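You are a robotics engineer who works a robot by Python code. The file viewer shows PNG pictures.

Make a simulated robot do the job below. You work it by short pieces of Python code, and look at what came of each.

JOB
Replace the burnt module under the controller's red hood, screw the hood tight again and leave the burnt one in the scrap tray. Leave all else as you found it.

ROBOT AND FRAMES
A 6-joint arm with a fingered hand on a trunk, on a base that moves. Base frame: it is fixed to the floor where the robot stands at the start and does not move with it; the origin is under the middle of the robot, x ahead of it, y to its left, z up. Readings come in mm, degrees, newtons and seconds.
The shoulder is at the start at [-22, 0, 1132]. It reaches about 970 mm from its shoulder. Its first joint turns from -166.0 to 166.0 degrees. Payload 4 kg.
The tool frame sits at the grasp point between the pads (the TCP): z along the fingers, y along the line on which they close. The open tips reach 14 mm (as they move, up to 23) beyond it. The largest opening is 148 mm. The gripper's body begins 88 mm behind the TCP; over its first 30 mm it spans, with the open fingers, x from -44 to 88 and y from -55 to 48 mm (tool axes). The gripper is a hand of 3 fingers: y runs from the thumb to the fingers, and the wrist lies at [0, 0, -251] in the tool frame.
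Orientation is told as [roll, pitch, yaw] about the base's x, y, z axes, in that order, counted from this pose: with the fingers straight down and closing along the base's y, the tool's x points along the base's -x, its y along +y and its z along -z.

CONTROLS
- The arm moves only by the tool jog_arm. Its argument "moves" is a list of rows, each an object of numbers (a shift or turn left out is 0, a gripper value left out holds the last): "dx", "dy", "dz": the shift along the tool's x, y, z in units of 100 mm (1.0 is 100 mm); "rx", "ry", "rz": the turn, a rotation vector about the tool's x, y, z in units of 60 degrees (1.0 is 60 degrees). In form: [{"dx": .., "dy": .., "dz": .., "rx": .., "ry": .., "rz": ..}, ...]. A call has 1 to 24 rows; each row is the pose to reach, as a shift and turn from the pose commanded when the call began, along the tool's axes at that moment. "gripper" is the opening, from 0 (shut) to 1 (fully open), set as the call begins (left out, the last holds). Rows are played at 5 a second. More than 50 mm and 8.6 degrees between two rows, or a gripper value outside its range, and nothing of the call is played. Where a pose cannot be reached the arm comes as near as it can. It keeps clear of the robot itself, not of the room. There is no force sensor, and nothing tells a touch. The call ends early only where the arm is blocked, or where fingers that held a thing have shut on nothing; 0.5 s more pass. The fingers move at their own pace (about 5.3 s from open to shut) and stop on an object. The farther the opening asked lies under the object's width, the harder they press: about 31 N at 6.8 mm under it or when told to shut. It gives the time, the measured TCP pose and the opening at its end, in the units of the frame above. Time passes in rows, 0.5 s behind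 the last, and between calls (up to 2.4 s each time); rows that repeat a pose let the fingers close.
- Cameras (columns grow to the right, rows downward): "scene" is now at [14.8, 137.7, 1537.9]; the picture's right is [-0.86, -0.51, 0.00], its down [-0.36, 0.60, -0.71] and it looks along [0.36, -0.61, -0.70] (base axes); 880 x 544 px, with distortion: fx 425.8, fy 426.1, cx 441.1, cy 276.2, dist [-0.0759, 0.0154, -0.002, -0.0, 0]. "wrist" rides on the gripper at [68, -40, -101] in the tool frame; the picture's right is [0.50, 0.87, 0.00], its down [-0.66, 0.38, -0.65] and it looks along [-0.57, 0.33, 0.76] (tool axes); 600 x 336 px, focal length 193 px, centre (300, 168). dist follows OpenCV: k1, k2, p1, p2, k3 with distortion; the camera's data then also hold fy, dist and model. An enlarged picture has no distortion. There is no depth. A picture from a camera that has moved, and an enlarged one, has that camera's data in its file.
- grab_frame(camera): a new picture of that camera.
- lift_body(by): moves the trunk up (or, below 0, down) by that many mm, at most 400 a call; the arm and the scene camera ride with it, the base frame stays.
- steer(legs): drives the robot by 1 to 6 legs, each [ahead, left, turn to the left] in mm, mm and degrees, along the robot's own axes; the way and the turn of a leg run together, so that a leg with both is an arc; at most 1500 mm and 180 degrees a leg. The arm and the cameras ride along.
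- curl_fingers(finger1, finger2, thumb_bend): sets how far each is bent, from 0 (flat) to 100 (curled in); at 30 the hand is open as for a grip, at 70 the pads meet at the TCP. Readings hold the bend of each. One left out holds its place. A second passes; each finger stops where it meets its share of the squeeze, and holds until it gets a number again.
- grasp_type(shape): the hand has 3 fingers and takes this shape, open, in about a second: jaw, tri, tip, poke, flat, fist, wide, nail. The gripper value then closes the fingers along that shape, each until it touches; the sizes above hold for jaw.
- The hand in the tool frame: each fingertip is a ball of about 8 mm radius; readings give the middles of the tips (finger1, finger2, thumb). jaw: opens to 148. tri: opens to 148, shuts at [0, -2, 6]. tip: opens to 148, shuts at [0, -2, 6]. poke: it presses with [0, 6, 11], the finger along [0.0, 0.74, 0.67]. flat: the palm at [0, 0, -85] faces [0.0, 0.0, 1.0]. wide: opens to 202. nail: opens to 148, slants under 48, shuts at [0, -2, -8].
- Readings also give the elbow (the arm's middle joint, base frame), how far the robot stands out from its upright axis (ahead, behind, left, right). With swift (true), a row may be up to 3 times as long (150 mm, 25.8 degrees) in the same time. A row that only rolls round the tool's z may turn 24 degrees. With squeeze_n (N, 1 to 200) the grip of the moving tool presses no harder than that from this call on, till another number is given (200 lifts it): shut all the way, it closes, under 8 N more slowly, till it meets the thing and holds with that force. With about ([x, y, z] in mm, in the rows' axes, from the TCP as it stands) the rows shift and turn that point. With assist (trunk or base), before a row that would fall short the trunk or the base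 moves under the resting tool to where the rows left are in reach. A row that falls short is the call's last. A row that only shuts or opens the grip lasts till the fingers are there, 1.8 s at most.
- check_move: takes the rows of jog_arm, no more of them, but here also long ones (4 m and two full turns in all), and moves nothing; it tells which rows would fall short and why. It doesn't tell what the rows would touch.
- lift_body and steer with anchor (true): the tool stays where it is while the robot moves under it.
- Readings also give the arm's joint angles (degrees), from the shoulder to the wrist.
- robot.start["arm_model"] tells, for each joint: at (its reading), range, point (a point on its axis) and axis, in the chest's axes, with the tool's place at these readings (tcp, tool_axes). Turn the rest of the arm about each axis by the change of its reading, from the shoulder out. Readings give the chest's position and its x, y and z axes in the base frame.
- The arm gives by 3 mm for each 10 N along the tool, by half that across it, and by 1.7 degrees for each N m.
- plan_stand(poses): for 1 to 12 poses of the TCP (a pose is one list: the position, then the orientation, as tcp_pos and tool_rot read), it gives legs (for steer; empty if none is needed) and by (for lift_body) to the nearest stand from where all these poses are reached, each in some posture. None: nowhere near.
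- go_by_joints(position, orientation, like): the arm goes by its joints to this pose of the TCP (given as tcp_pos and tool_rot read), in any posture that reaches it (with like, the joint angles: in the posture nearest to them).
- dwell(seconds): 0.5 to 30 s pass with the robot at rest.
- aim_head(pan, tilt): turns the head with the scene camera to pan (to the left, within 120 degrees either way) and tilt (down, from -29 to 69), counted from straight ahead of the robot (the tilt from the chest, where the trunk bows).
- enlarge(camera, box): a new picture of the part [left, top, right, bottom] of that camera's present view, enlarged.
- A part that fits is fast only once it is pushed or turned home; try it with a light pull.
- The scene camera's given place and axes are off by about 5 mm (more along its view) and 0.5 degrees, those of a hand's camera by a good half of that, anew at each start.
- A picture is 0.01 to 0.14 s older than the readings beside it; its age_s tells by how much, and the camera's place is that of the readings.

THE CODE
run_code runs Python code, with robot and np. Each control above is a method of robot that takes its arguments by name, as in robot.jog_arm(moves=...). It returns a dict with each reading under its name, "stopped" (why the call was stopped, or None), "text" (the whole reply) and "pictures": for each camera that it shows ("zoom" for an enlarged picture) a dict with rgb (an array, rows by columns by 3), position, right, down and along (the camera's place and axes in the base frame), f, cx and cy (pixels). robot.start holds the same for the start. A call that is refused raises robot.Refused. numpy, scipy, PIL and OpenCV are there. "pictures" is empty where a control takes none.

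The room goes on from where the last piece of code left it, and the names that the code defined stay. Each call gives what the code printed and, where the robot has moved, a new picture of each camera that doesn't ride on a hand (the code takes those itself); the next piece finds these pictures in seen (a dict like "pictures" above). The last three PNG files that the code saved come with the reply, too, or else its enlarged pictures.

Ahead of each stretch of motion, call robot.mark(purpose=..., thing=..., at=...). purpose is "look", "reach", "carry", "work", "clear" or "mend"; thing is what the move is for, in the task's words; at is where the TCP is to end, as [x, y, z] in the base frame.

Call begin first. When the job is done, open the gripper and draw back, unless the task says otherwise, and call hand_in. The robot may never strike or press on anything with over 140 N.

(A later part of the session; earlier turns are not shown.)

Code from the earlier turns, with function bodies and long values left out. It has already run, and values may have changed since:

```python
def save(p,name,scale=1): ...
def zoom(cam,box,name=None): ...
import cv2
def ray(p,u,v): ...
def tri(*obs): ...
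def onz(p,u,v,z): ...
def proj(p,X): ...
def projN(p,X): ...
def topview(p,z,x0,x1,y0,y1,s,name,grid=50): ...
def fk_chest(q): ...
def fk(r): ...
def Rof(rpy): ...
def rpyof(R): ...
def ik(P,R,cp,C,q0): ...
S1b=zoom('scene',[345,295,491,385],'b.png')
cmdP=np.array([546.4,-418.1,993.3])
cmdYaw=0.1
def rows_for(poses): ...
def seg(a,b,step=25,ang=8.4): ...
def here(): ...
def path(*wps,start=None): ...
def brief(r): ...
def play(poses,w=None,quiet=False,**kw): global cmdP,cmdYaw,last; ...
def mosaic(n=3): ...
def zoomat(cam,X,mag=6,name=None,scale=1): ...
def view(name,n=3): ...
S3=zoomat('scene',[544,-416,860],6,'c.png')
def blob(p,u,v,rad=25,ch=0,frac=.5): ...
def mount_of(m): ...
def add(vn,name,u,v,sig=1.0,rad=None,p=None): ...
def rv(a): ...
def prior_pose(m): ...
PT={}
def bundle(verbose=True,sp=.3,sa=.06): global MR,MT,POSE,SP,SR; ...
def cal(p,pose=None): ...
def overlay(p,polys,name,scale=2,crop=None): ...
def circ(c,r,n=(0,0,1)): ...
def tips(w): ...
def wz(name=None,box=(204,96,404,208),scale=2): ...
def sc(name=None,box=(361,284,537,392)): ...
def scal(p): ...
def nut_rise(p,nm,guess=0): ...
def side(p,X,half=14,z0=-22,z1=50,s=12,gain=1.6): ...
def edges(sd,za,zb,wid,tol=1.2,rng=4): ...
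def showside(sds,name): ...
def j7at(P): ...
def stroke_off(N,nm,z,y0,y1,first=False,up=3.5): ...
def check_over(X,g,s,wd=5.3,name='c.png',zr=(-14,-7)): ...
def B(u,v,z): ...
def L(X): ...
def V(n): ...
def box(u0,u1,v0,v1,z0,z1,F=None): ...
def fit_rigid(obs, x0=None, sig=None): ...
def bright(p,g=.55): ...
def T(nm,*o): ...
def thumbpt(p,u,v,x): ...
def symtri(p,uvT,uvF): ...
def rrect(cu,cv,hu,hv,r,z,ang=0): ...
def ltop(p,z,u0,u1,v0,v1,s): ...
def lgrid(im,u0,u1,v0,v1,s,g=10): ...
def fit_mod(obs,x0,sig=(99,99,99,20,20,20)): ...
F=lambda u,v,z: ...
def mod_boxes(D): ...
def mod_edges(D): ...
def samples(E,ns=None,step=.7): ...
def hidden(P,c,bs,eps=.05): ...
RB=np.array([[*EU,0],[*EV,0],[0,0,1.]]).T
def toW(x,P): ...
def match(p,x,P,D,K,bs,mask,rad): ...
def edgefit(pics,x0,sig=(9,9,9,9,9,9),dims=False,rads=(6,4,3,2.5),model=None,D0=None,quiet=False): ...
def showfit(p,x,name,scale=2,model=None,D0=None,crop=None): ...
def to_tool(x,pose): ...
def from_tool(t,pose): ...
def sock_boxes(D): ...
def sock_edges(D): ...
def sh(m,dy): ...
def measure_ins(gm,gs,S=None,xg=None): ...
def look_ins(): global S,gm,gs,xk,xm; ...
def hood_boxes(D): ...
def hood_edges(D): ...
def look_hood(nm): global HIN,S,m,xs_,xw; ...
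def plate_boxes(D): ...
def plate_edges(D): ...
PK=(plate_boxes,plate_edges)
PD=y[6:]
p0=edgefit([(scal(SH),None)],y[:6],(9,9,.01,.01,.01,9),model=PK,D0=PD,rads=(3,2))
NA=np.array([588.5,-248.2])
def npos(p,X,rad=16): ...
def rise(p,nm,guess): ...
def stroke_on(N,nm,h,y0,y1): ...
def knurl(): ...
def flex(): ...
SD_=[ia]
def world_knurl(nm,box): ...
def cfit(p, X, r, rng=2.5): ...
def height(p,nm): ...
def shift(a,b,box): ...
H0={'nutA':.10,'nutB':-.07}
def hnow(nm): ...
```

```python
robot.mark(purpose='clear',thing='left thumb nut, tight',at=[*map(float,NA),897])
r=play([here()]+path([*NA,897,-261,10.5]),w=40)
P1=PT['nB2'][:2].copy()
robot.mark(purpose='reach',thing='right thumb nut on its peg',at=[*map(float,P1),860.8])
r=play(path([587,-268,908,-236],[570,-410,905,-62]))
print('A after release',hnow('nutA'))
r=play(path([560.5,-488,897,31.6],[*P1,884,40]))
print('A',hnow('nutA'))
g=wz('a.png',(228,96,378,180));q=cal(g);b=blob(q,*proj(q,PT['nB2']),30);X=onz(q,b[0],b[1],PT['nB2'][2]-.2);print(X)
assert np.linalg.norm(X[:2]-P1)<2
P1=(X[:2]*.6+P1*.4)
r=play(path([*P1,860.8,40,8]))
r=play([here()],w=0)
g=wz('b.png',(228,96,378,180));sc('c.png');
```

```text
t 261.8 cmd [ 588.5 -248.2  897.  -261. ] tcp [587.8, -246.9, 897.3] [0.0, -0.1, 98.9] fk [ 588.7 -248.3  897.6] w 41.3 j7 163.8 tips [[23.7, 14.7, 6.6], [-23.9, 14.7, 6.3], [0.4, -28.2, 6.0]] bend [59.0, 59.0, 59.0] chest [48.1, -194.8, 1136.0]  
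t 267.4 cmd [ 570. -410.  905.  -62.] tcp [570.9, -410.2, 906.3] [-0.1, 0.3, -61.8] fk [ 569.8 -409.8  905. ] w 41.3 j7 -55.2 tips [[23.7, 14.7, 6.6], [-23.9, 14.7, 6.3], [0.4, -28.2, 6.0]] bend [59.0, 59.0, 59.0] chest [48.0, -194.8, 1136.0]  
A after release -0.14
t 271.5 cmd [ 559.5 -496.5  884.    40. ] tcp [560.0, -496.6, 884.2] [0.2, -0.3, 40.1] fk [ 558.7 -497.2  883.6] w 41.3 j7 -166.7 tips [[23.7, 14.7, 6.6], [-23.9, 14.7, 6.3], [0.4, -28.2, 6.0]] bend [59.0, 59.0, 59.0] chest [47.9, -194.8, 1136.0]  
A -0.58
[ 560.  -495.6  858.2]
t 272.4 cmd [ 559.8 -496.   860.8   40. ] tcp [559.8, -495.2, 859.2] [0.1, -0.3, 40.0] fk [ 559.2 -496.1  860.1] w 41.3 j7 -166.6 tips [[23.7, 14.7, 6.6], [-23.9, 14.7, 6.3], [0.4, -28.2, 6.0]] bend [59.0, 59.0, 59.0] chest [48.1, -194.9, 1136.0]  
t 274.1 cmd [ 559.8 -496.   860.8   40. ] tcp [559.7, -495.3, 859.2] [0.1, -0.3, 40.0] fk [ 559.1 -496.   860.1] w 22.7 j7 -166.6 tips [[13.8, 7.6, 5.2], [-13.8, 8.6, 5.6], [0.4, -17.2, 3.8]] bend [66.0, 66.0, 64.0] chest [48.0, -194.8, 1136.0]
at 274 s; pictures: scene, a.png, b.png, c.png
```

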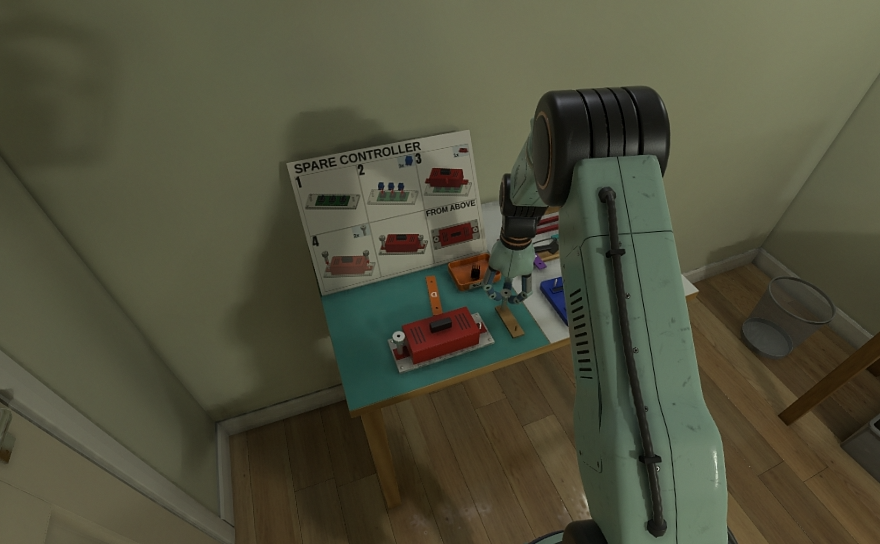

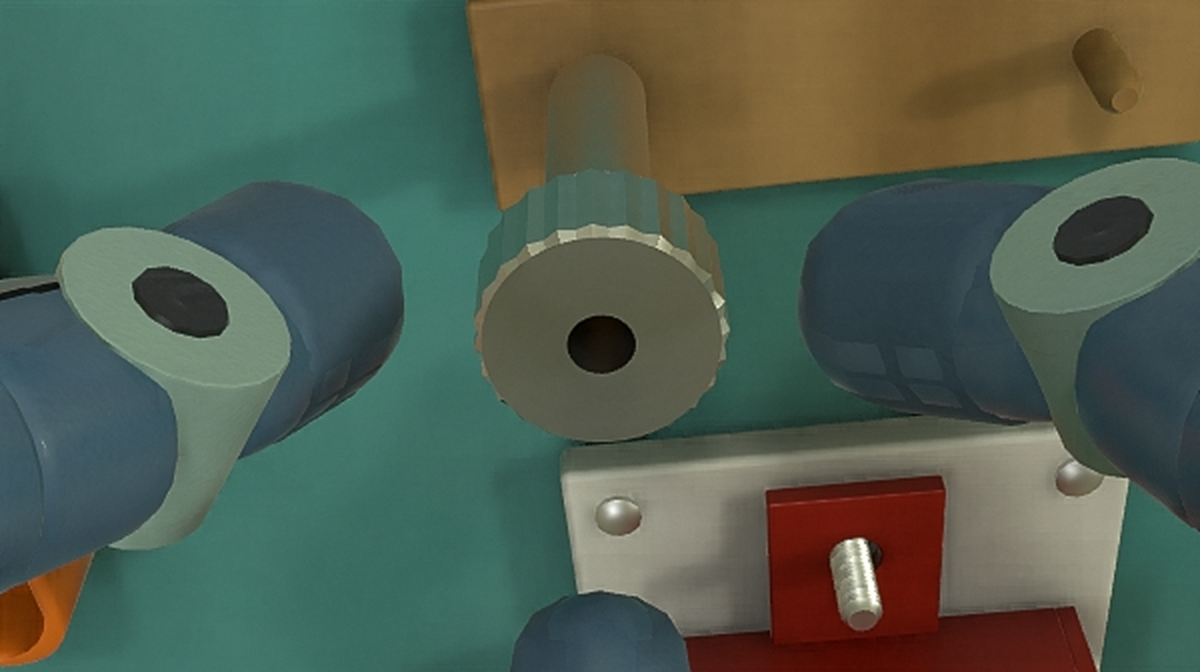

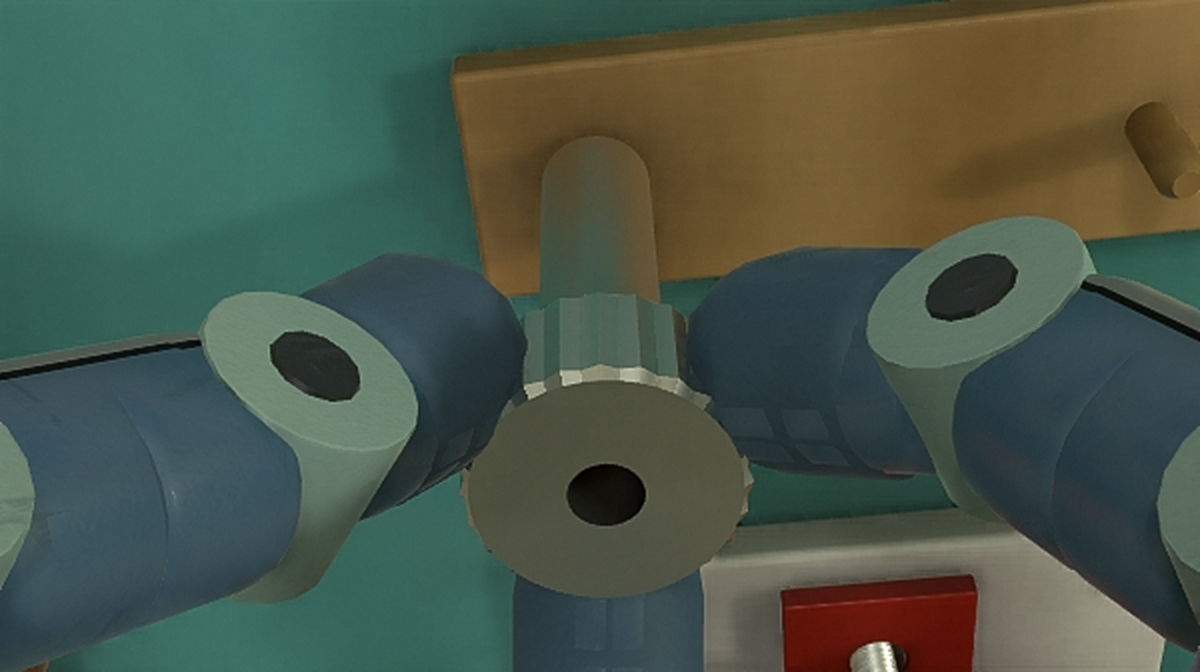

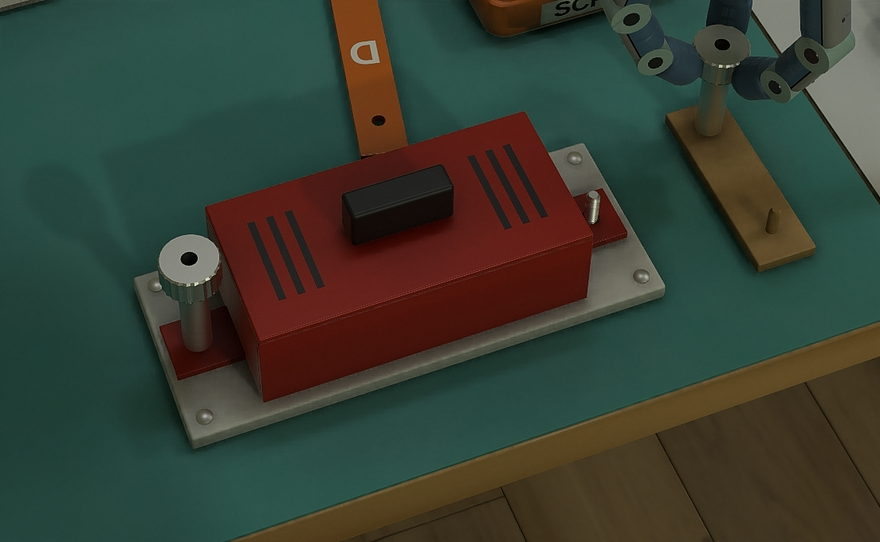

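```python
print('A',rise(sc(),'nutA',0),hnow('nutA'))
NB=np.array([546.6,-419.1])
robot.mark(purpose='carry',thing='right thumb nut onto its stud',at=[*map(float,NB),868])
r=play(path([*P1,880,40,5],[559,-492,894,40,15],[548,-427,897,45,22],[*NB,893,46,10],[*NB,888,46,2.5]))
g=wz('a.png',(253,96,353,152));s=sc('b.png',(445,290,518,335))
d=check_over(PT['studB'],g,s,6,zr=(-14,-9))
```

```text
A (-0.46, 180, 111) -0.56
t 276.6 cmd [ 546.6 -419.1  888.    46. ] tcp [546.1, -420.1, 888.6] [0.0, 0.0, 46.2] fk [ 546.8 -419.3  888.4] w 22.7 j7 -165.8 tips [[13.8, 7.6, 5.2], [-13.8, 8.6, 5.6], [0.4, -17.2, 3.8]] bend [66.0, 66.0, 64.0] chest [48.1, -194.9, 1136.0]  
[0.98, -0.21, 0.0] pin (0.25, 5.9, 52.1) nut (0.7, 12.2, 37.6) (0.55, 12.1, 29.7)
[-0.69, -0.72, 0.0] pin (-0.05, 6.0, 10.8) nut (0.4, 11.9, 5.6) (0.4, 12.0, 8.2)
shift [-0.3, 0.91]
at 277 s; pictures: scene, a.png, b.png, c.png
```

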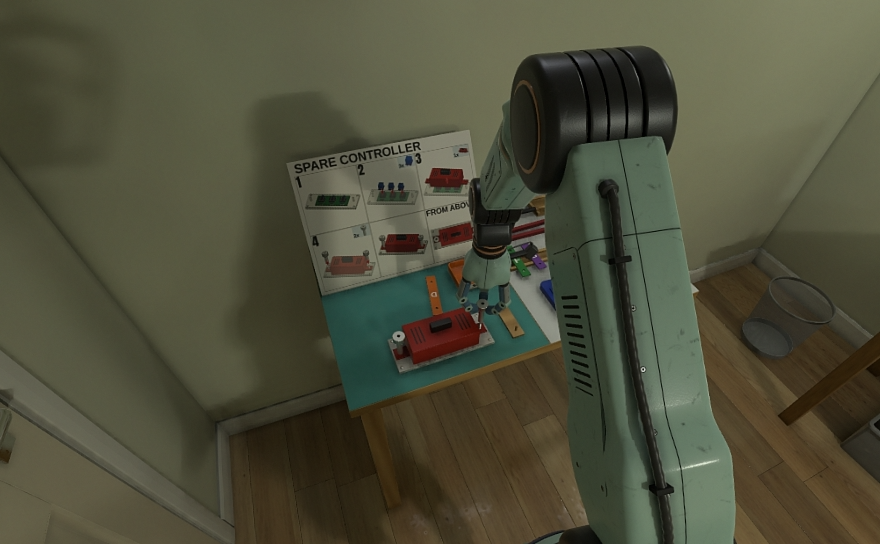

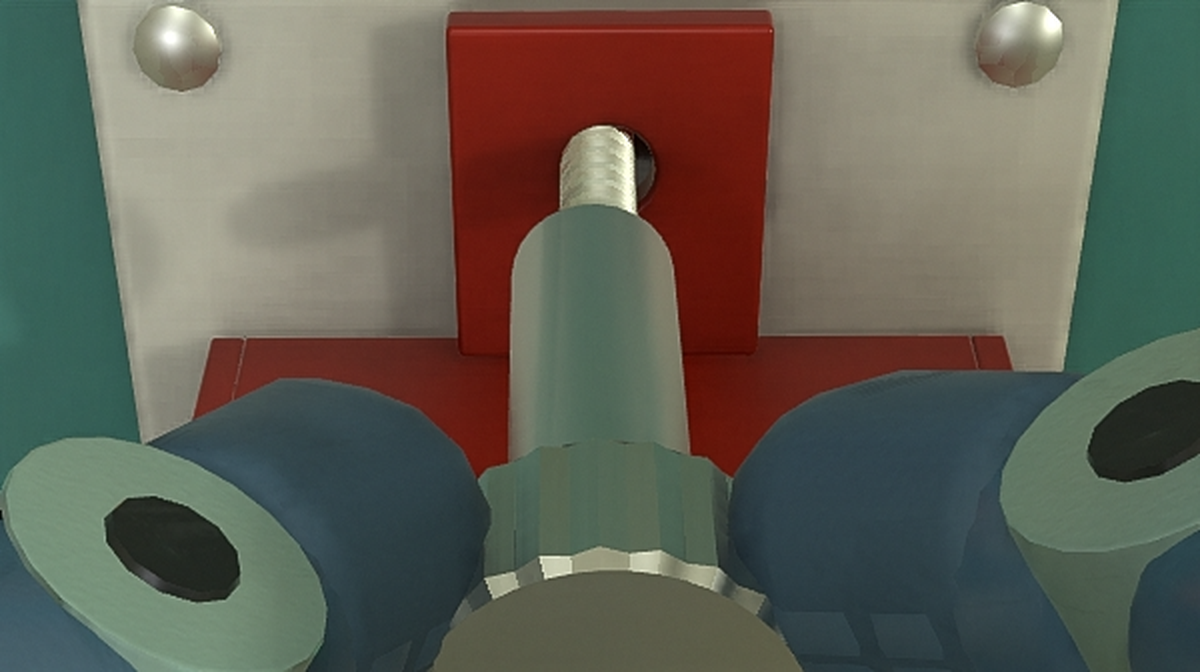

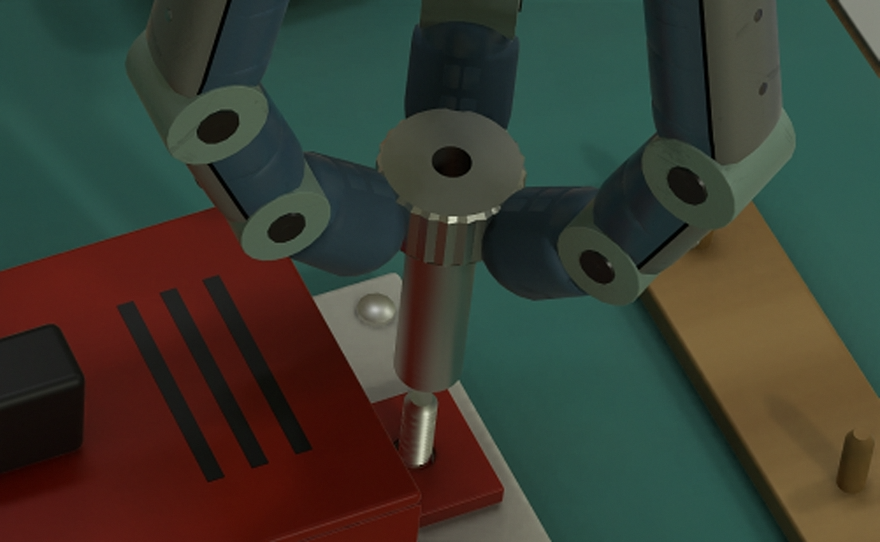

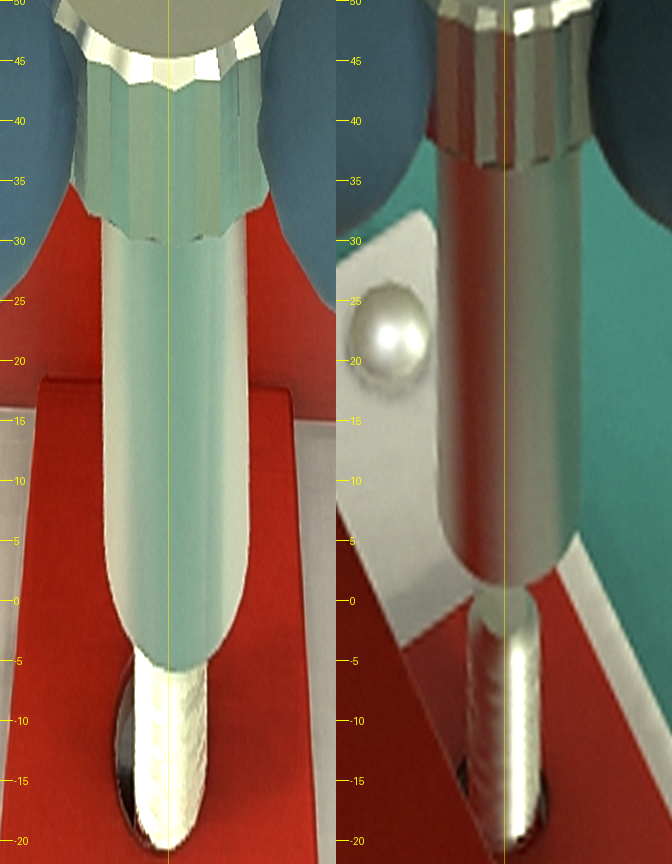

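```python
N1=NB+[-.3,.8];NB=np.array([546.6,-418.9])
r=play(path([*N1,885.5,46,3],[*N1,877,46,2.2],[*NB,868,46,2.2]))
g=wz('a.png');s=sc('b.png');h=rise(s,'nutB',4);print(h)
if 3.3<h[0]<4.7:
    robot.mark(purpose='work',thing='screw the right thumb nut tight',at=[*map(float,NB),866.8])
    r=play(path([*NB,867.9,26,10,10],[*NB,867.0,-286,10,18]))
    g=wz('c.png');s=sc('b.png');h=rise(s,'nutB',3);print(h)
```

```text
t 278.8 cmd [ 546.6 -418.9  868.    46. ] tcp [546.4, -419.1, 869.0] [0.0, -0.1, 46.0] fk [ 547.1 -419.4  868.8] w 22.7 j7 -166.0 tips [[13.8, 7.6, 5.2], [-13.8, 8.6, 5.6], [0.4, -17.2, 3.8]] bend [66.0, 66.0, 64.0] chest [48.0, -194.9, 1136.0]  
(3.95, 155, 111)
t 283.2 cmd [ 546.6 -418.9  867.  -286. ] tcp [547.1, -419.4, 868.2] [-0.1, 0.2, 73.9] fk [ 546.5 -418.6  868. ] w 22.7 j7 166.4 tips [[13.8, 7.6, 5.2], [-14.5, 7.8, 4.7], [0.4, -17.2, 3.8]] bend [66.0, 66.0, 64.0] chest [48.1, -194.8, 1136.0]  
(3.04, 156, 112)
at 283 s; pictures: scene, a.png, c.png, b.png
```

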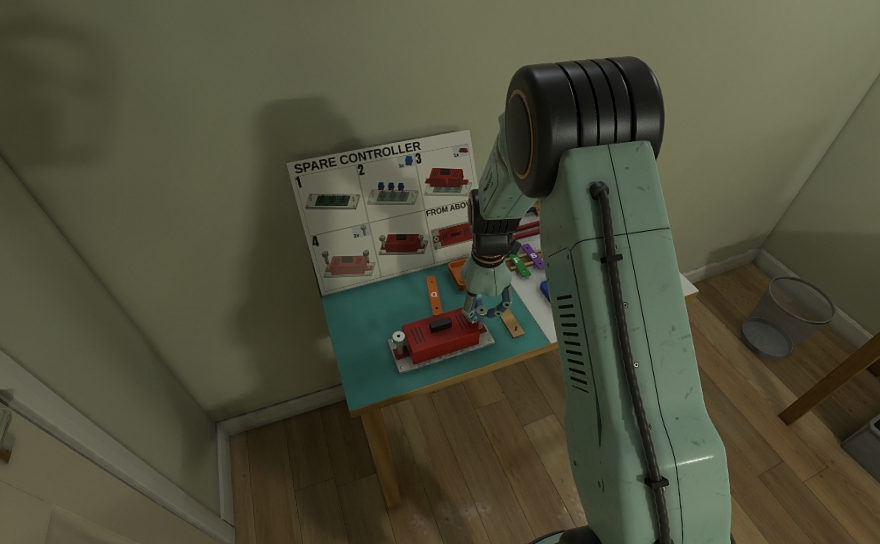

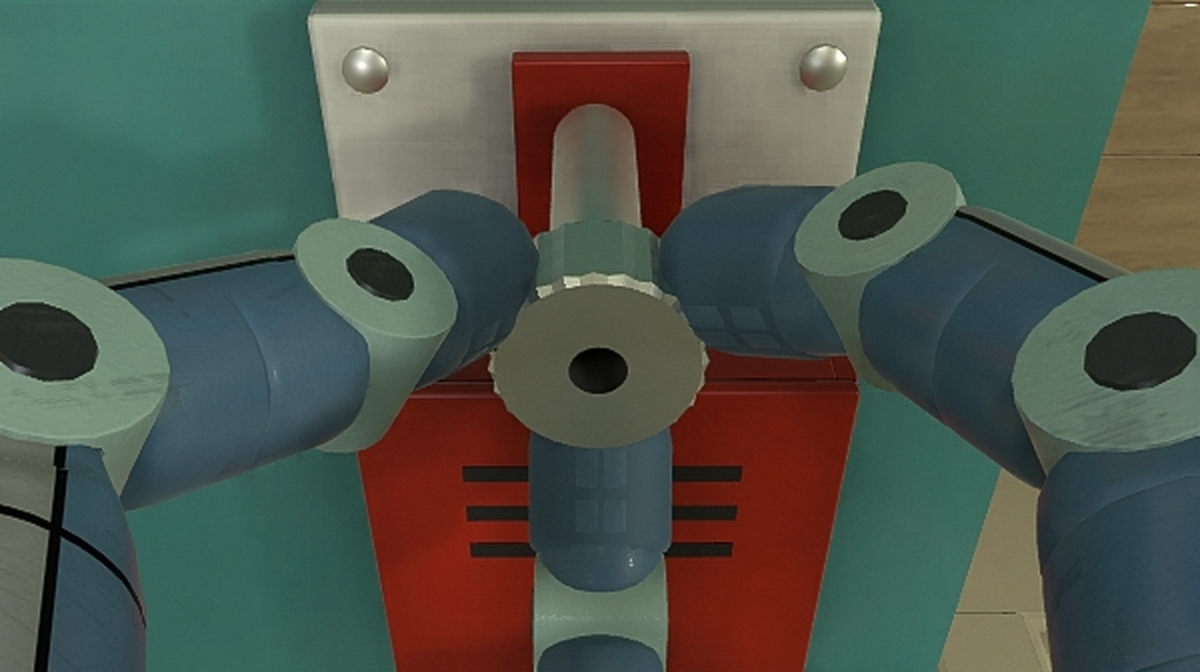

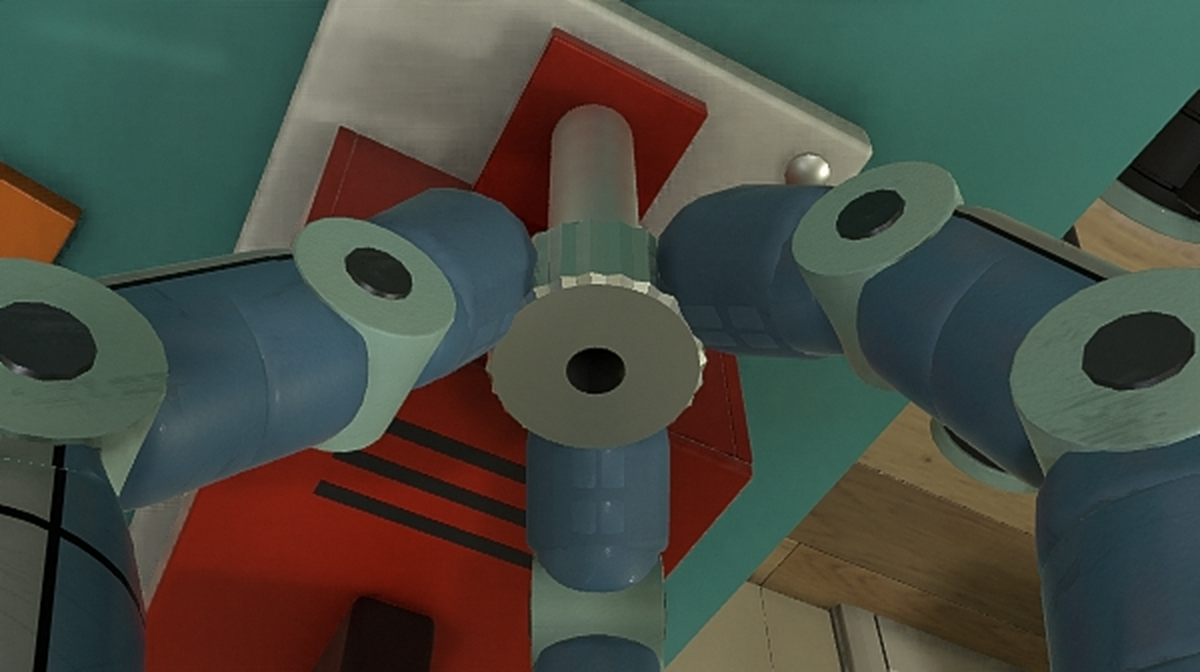

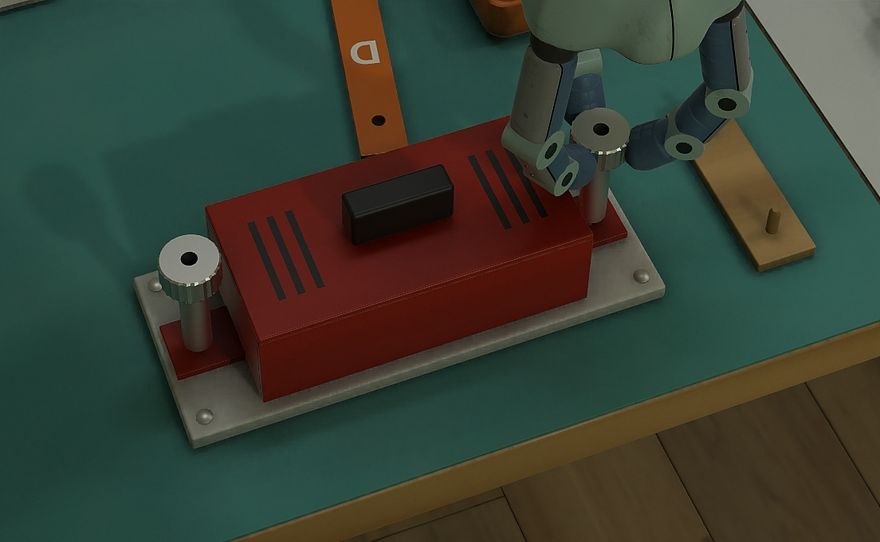

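```python
h=3.04
for k in range(3):
    h2=stroke_on(NB,'nutB',h+.3,46,-286)
    if not .6<h-h2<1.25: break
    h=h2
```

```text
t 294.7 cmd [ 546.6 -418.9  868.9 -286. ] tcp [546.2, -418.6, 868.6] [0.1, -0.1, 73.9] fk [ 546.2 -418.9  868.2] w 19.9 j7 166.2 tips [[14.0, 8.3, 4.7], [-13.5, 7.8, 4.4], [0.4, -17.2, 5.5]] bend [66.0, 66.0, 64.0] chest [48.4, -195.0, 1136.0]  
(2.2, 155, 110)
t 307.8 cmd [ 546.6 -418.9  868.1 -286. ] tcp [545.6, -418.6, 869.8] [0.1, -0.1, 73.9] fk [ 546.8 -419.   869.8] w 19.0 j7 166.2 tips [[13.3, 7.8, 4.0], [-14.5, 8.3, 5.0], [0.4, -16.5, 5.1]] bend [66.0, 66.0, 64.0] chest [48.0, -194.8, 1136.0]  
(1.33, 156, 111)
t 320.3 cmd [ 546.6 -418.9  867.2 -286. ] tcp [546.0, -418.0, 867.6] [0.1, -0.1, 73.9] fk [ 546.9 -419.3  867.3] w 20.9 j7 166.2 tips [[14.1, 7.6, 5.0], [-13.7, 7.9, 4.7], [0.5, -17.0, 4.9]] bend [66.0, 66.0, 64.0] chest [48.4, -195.0, 1136.0]  
(0.27, 156, 109)
at 322 s; pictures: scene, a.png, b.png
```

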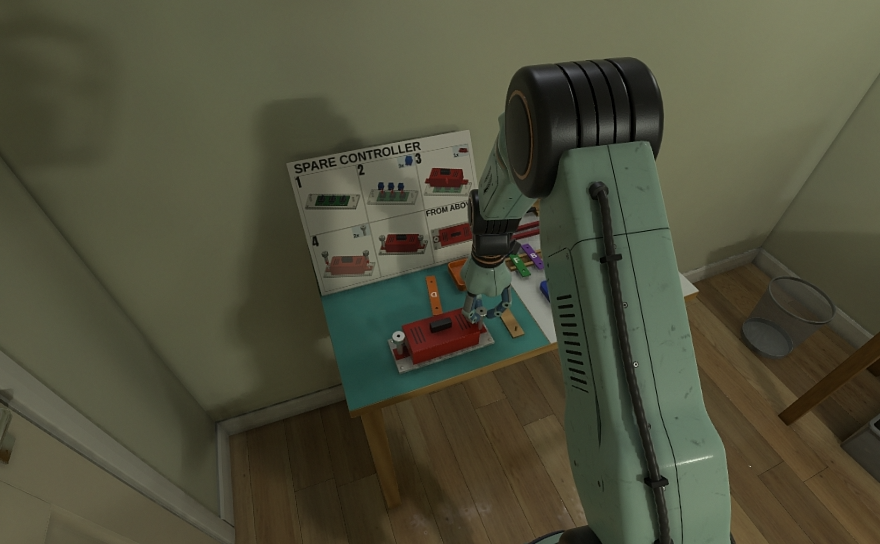

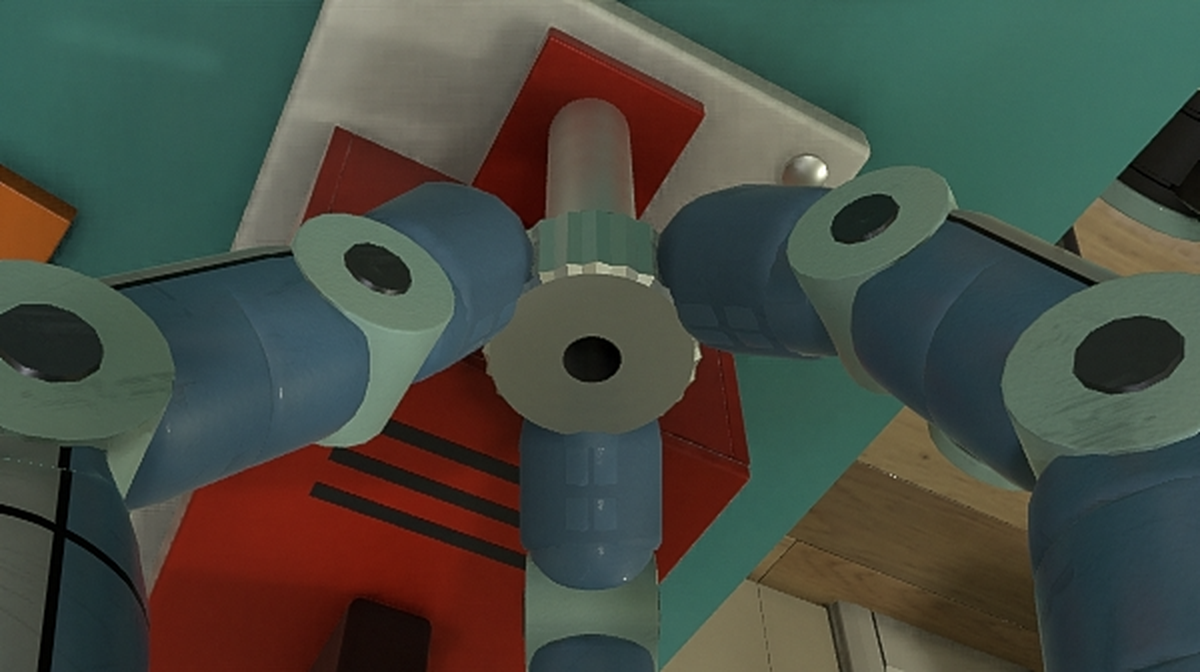

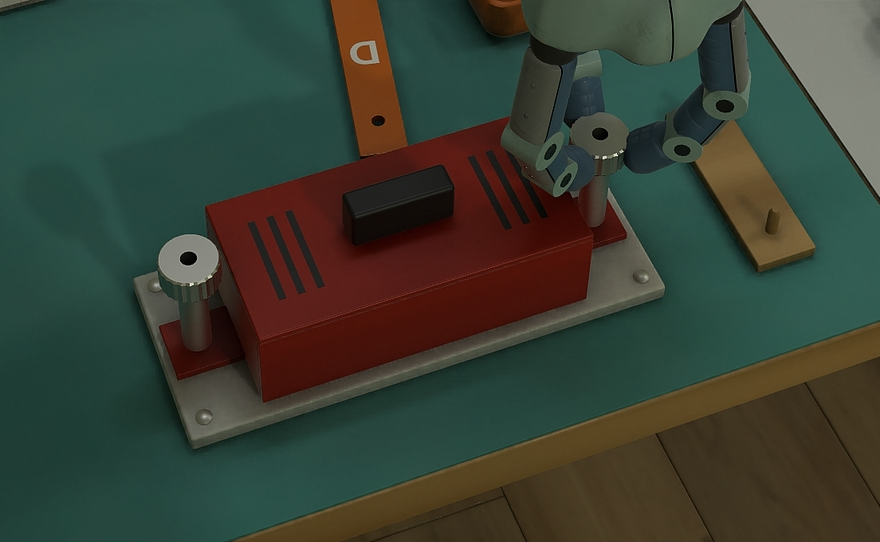

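```python
KN=[]
play([here()]+path([*NB,866.9,46,10,22]),w=33,quiet=True)
play([here()],w=0);knurl();flex()
play(path([*NB,866.85,26,10,10],[*NB,866.65,-74,10,20],[*NB,866.5,-226,10,10]));knurl();flex()
print(rise(sc('c.png'),'nutB',0))
```

```text
t 331.1 cmd [ 546.6 -418.9  866.9   46. ] tcp [546.4, -418.6, 866.7] [-0.1, -0.3, 45.8] fk [ 546.4 -418.8  866.7] w 22.2 j7 -165.9 tips [[14.4, 9.0, 5.0], [-14.3, 8.1, 4.9], [0.0, -18.8, 5.4]] bend [66.0, 66.0, 64.0] chest [48.1, -194.9, 1136.0]  
yaw 46.0 lag -0.2 -0.17
finger1 disc [434.1 109.4] thumb [187.4 134.9] bore [296.7 180. ]
t 337.8 cmd [ 546.6 -418.9  866.5 -226. ] tcp [551.0, -424.2, 865.0] [-0.1, 0.6, 133.6] fk [ 552.9 -423.9  866.1] w 19.9 j7 106.5 tips [[9.6, -0.5, 2.1], [-3.0, 16.3, 2.3], [-0.3, -13.8, 2.7]] bend [71.0, 70.0, 64.0] chest [50.9, -197.1, 1136.9]  
yaw -226.0 lag -0.4 -0.24
finger1 disc [441.5 122.1] thumb [198.9 143.4] bore [302.3 181.5]
(-0.71, 157, 114)
at 338 s; pictures: scene, a.png, b.png, c.png
```

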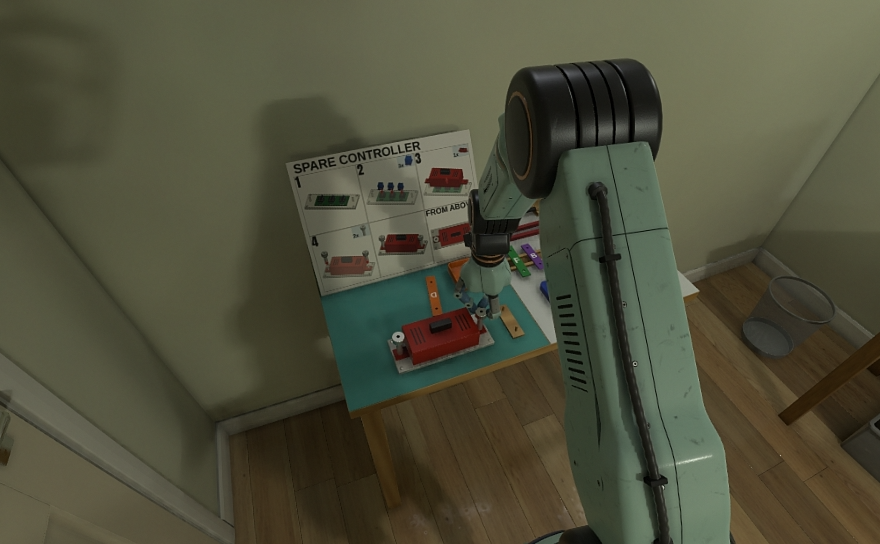

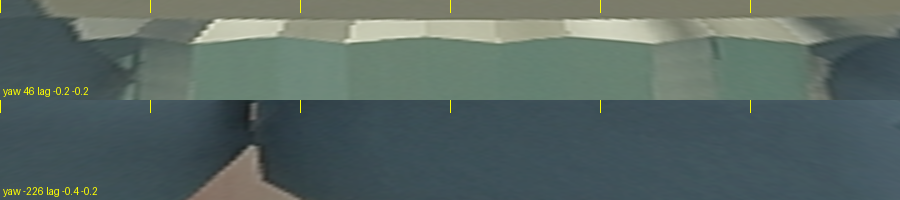

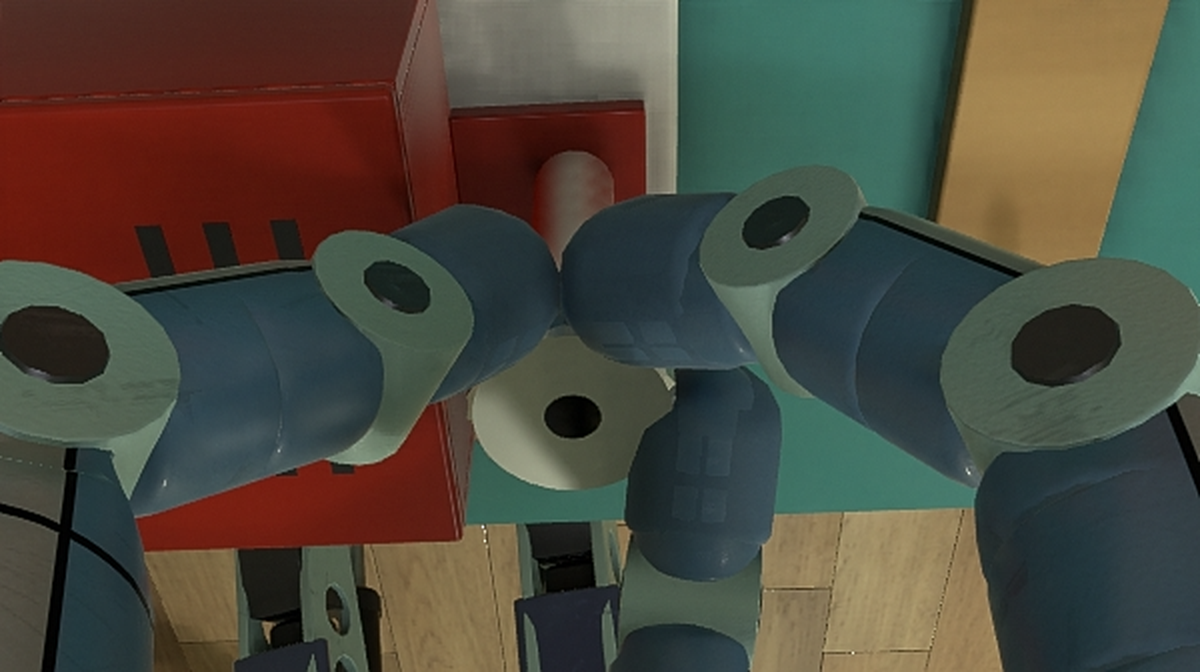

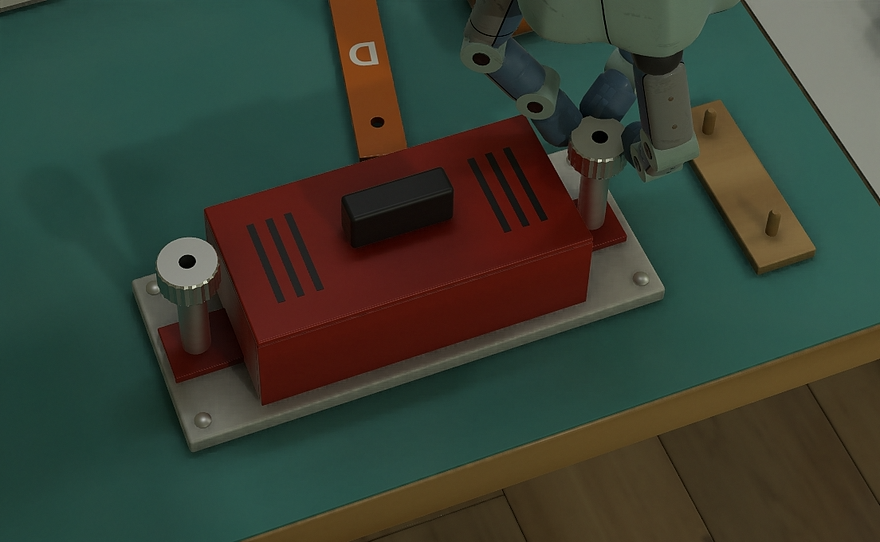

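```python
robot.mark(purpose='clear',thing='right thumb nut',at=[*map(float,NB),866.5])
play([here()],w=38)
wz('a.png');s=sc('b.png');print(rise(s,'nutB',0),rise(s,'nutA',0))
for i in range(3):
    s=sc(None,(362+i,290+i,508+i,380+i));print(rise(s,'nutB',0),rise(s,'nutA',0),height(s,'nutB')-H0['nutB'],height(s,'nutA')-H0['nutA'])
```

```text
t 340.3 cmd [ 546.6 -418.9  866.5 -226. ] tcp [548.4, -420.6, 873.3] [0.0, 0.7, 133.6] fk [ 549.  -418.9  872.8] w 76.3 j7 106.8 tips [[22.1, 13.4, 5.3], [-4.4, 4.2, -2.4], [-0.5, -25.8, 6.2]] bend [60.0, 73.0, 61.0] chest [47.6, -193.8, 1135.9]  
(1.84, 719, 111) (-0.25, 182, 111)
(1.01, 570, 109) (-0.33, 181, 109) -0.463 -0.28200000000000003
(1.14, 579, 109) (-0.27, 182, 109) -0.235 -0.201
(1.01, 572, 110) (-0.29, 186, 110) -0.33699999999999997 -0.26
at 341 s; pictures: scene, a.png, b.png
```

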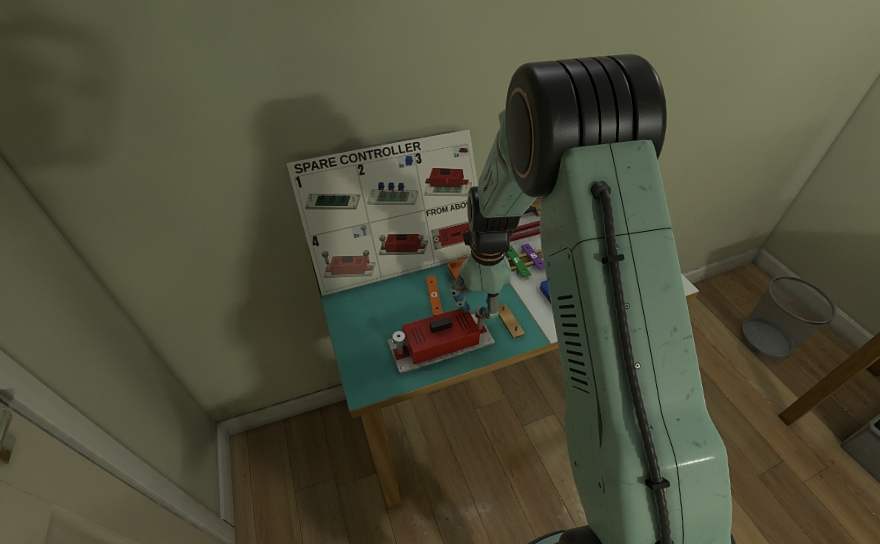

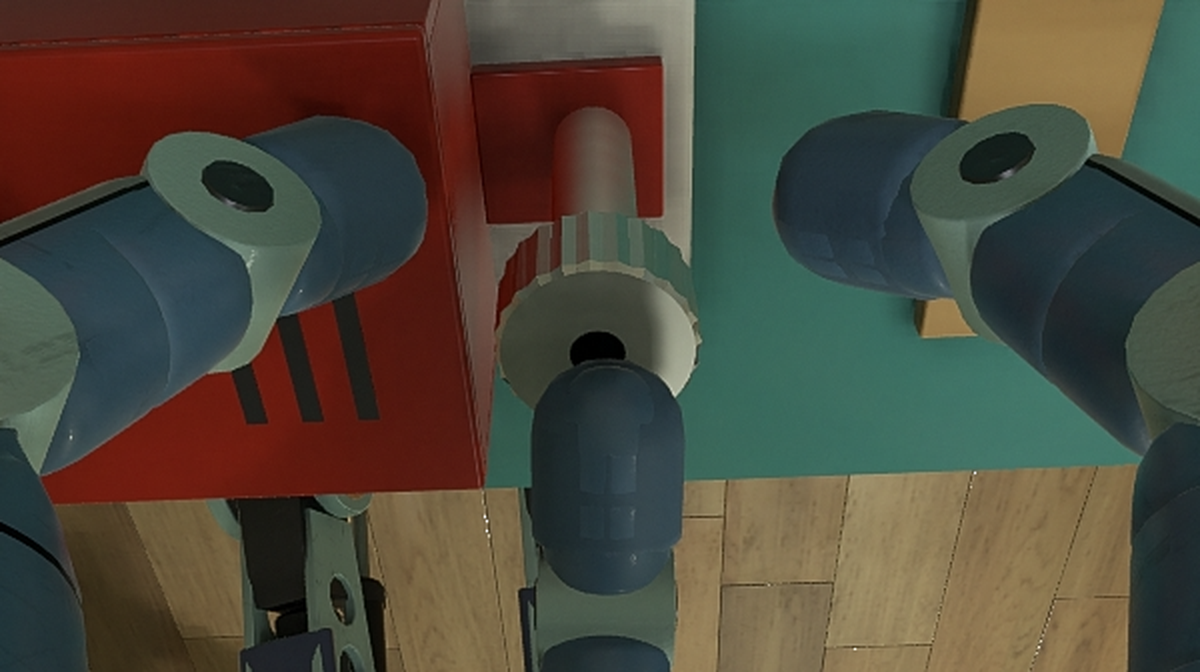

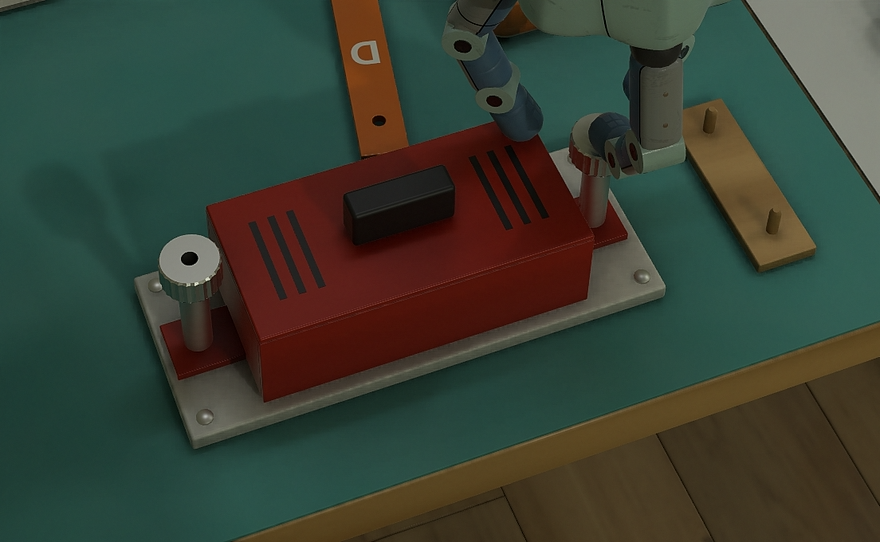

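```python
robot.mark(purpose='mend',thing='free the finger from the top of the right thumb nut',at=[*map(float,NB),890])
play(path([*NB,890,-226,6]),w=40)
wz('a.png');s=sc('b.png');print(rise(s,'nutB',0),rise(s,'nutA',0))
for i in range(3):
    s=sc(None,(362+i,290+i,508+i,380+i));print(rise(s,'nutB',0),rise(s,'nutA',0),round(height(s,'nutB')-H0['nutB'],2),round(height(s,'nutA')-H0['nutA'],2))
```

```text
t 342.4 cmd [ 546.6 -418.9  890.  -226. ] tcp [547.3, -417.5, 890.3] [0.0, 0.4, 133.9] fk [ 546.5 -417.9  889.7] w 39.7 j7 106.6 tips [[23.9, 14.0, 6.5], [-25.4, 14.4, 6.4], [0.7, -27.5, 6.0]] bend [60.0, 59.0, 59.0] chest [48.0, -194.2, 1135.9]  
(-0.08, 157, 111) (-0.06, 189, 111)
(-0.13, 156, 112) (0.01, 185, 112) -0.09 -0.08
(-0.12, 156, 113) (-0.05, 186, 113) 0.02 -0.0
(-0.14, 159, 112) (0.01, 183, 112) -0.08 -0.06
at 342 s; pictures: scene, a.png, b.png
```

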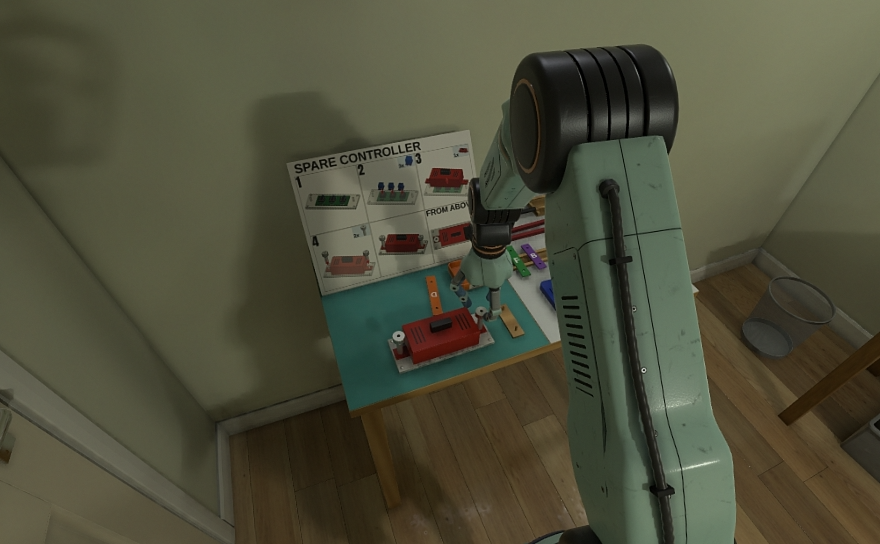

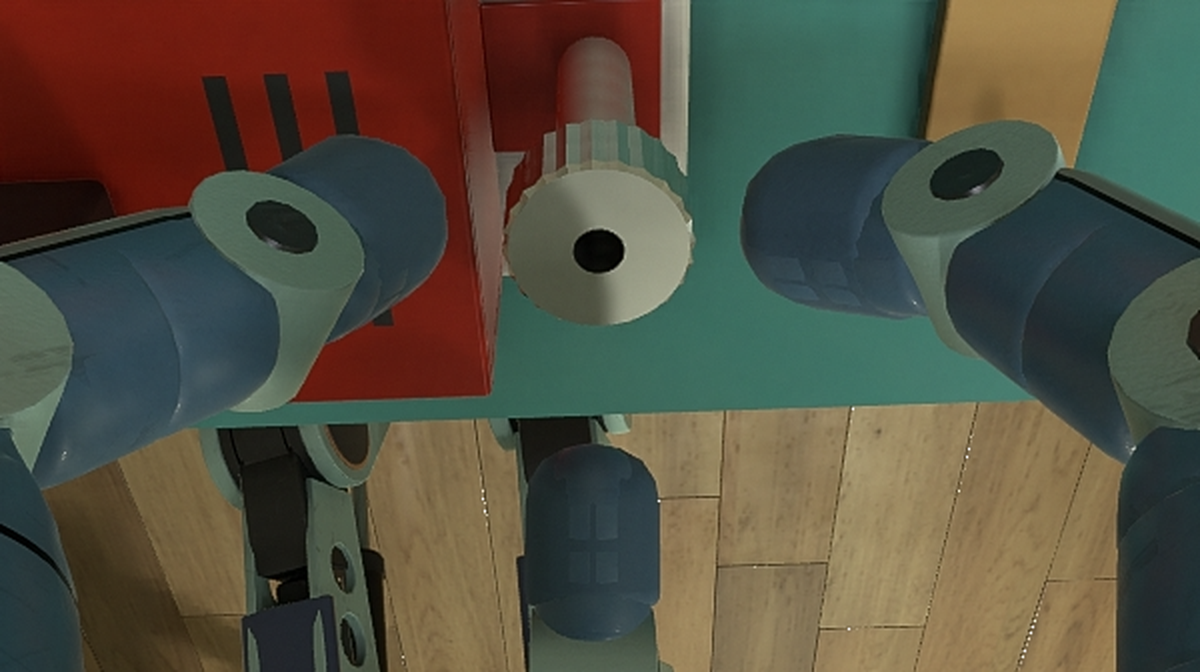

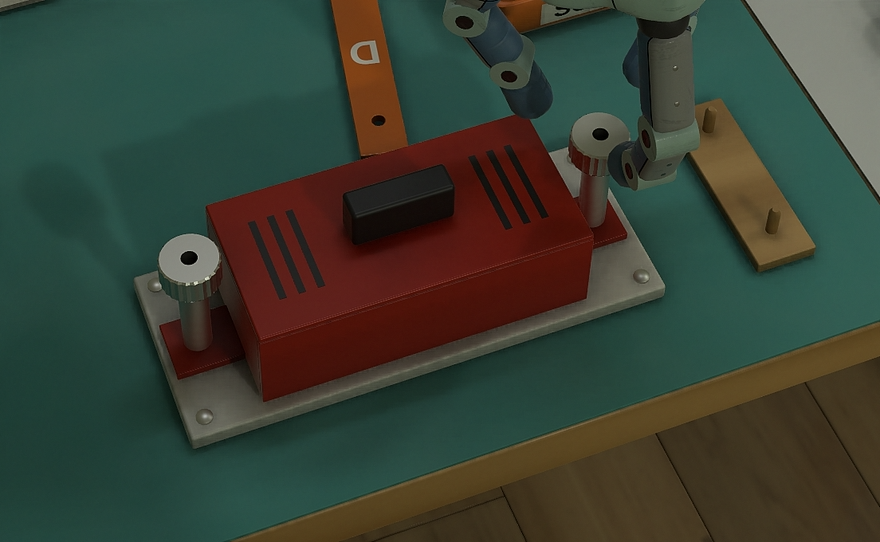

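```python
import inspect
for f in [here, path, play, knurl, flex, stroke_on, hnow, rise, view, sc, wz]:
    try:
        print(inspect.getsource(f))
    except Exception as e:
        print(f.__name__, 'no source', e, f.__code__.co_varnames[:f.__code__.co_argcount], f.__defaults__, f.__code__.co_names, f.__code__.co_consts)
print(cmdP, cmdYaw)
p=sc('s_now')
view('v_now')
```

```text
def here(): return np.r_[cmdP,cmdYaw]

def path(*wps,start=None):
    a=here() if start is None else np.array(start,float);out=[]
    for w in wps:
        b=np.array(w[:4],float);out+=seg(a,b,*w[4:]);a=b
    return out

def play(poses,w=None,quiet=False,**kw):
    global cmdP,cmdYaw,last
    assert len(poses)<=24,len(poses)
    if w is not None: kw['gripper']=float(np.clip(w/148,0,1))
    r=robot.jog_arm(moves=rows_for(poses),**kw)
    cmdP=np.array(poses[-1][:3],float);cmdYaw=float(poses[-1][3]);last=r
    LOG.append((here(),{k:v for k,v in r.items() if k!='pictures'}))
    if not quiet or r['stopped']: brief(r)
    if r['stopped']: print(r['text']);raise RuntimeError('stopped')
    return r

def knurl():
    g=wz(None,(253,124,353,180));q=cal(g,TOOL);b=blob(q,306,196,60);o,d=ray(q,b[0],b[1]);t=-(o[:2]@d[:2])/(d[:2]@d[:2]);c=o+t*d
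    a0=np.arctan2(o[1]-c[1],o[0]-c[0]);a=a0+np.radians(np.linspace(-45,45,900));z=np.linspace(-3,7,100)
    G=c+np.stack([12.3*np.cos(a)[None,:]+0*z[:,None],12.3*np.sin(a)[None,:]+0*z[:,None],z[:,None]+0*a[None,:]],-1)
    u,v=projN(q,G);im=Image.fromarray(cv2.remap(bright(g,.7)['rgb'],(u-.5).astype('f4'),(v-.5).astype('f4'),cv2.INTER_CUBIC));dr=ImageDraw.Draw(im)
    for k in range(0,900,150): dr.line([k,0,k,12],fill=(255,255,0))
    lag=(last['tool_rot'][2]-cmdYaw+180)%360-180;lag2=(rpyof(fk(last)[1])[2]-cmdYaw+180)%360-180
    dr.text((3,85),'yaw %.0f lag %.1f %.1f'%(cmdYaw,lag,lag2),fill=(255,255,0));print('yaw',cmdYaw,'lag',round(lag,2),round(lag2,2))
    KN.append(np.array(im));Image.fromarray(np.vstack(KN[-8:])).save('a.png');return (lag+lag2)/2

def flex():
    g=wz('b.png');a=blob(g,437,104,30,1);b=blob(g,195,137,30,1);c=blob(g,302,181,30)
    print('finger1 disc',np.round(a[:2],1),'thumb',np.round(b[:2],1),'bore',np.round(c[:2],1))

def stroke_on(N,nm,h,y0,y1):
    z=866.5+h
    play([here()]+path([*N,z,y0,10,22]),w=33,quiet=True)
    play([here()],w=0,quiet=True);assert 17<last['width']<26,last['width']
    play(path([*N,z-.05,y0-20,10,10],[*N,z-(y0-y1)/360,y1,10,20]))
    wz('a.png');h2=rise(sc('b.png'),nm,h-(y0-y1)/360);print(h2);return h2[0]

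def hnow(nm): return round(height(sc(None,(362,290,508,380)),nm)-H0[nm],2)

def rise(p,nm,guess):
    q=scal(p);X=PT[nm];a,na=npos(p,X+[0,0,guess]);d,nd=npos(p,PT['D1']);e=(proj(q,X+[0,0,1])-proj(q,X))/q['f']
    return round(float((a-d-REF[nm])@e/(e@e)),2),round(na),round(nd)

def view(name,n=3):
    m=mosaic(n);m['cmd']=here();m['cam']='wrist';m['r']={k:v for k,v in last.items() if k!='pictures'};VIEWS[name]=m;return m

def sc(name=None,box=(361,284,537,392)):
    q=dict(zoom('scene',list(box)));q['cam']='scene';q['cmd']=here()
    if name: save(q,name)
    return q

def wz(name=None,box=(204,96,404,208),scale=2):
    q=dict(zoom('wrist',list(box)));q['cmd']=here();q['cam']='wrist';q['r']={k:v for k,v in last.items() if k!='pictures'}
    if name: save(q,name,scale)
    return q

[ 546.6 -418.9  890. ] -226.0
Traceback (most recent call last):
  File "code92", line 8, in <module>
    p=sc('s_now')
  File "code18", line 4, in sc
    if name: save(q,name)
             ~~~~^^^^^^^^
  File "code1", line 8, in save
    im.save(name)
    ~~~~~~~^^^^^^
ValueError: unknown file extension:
at 342 s; pictures: 606_zoom.png
```

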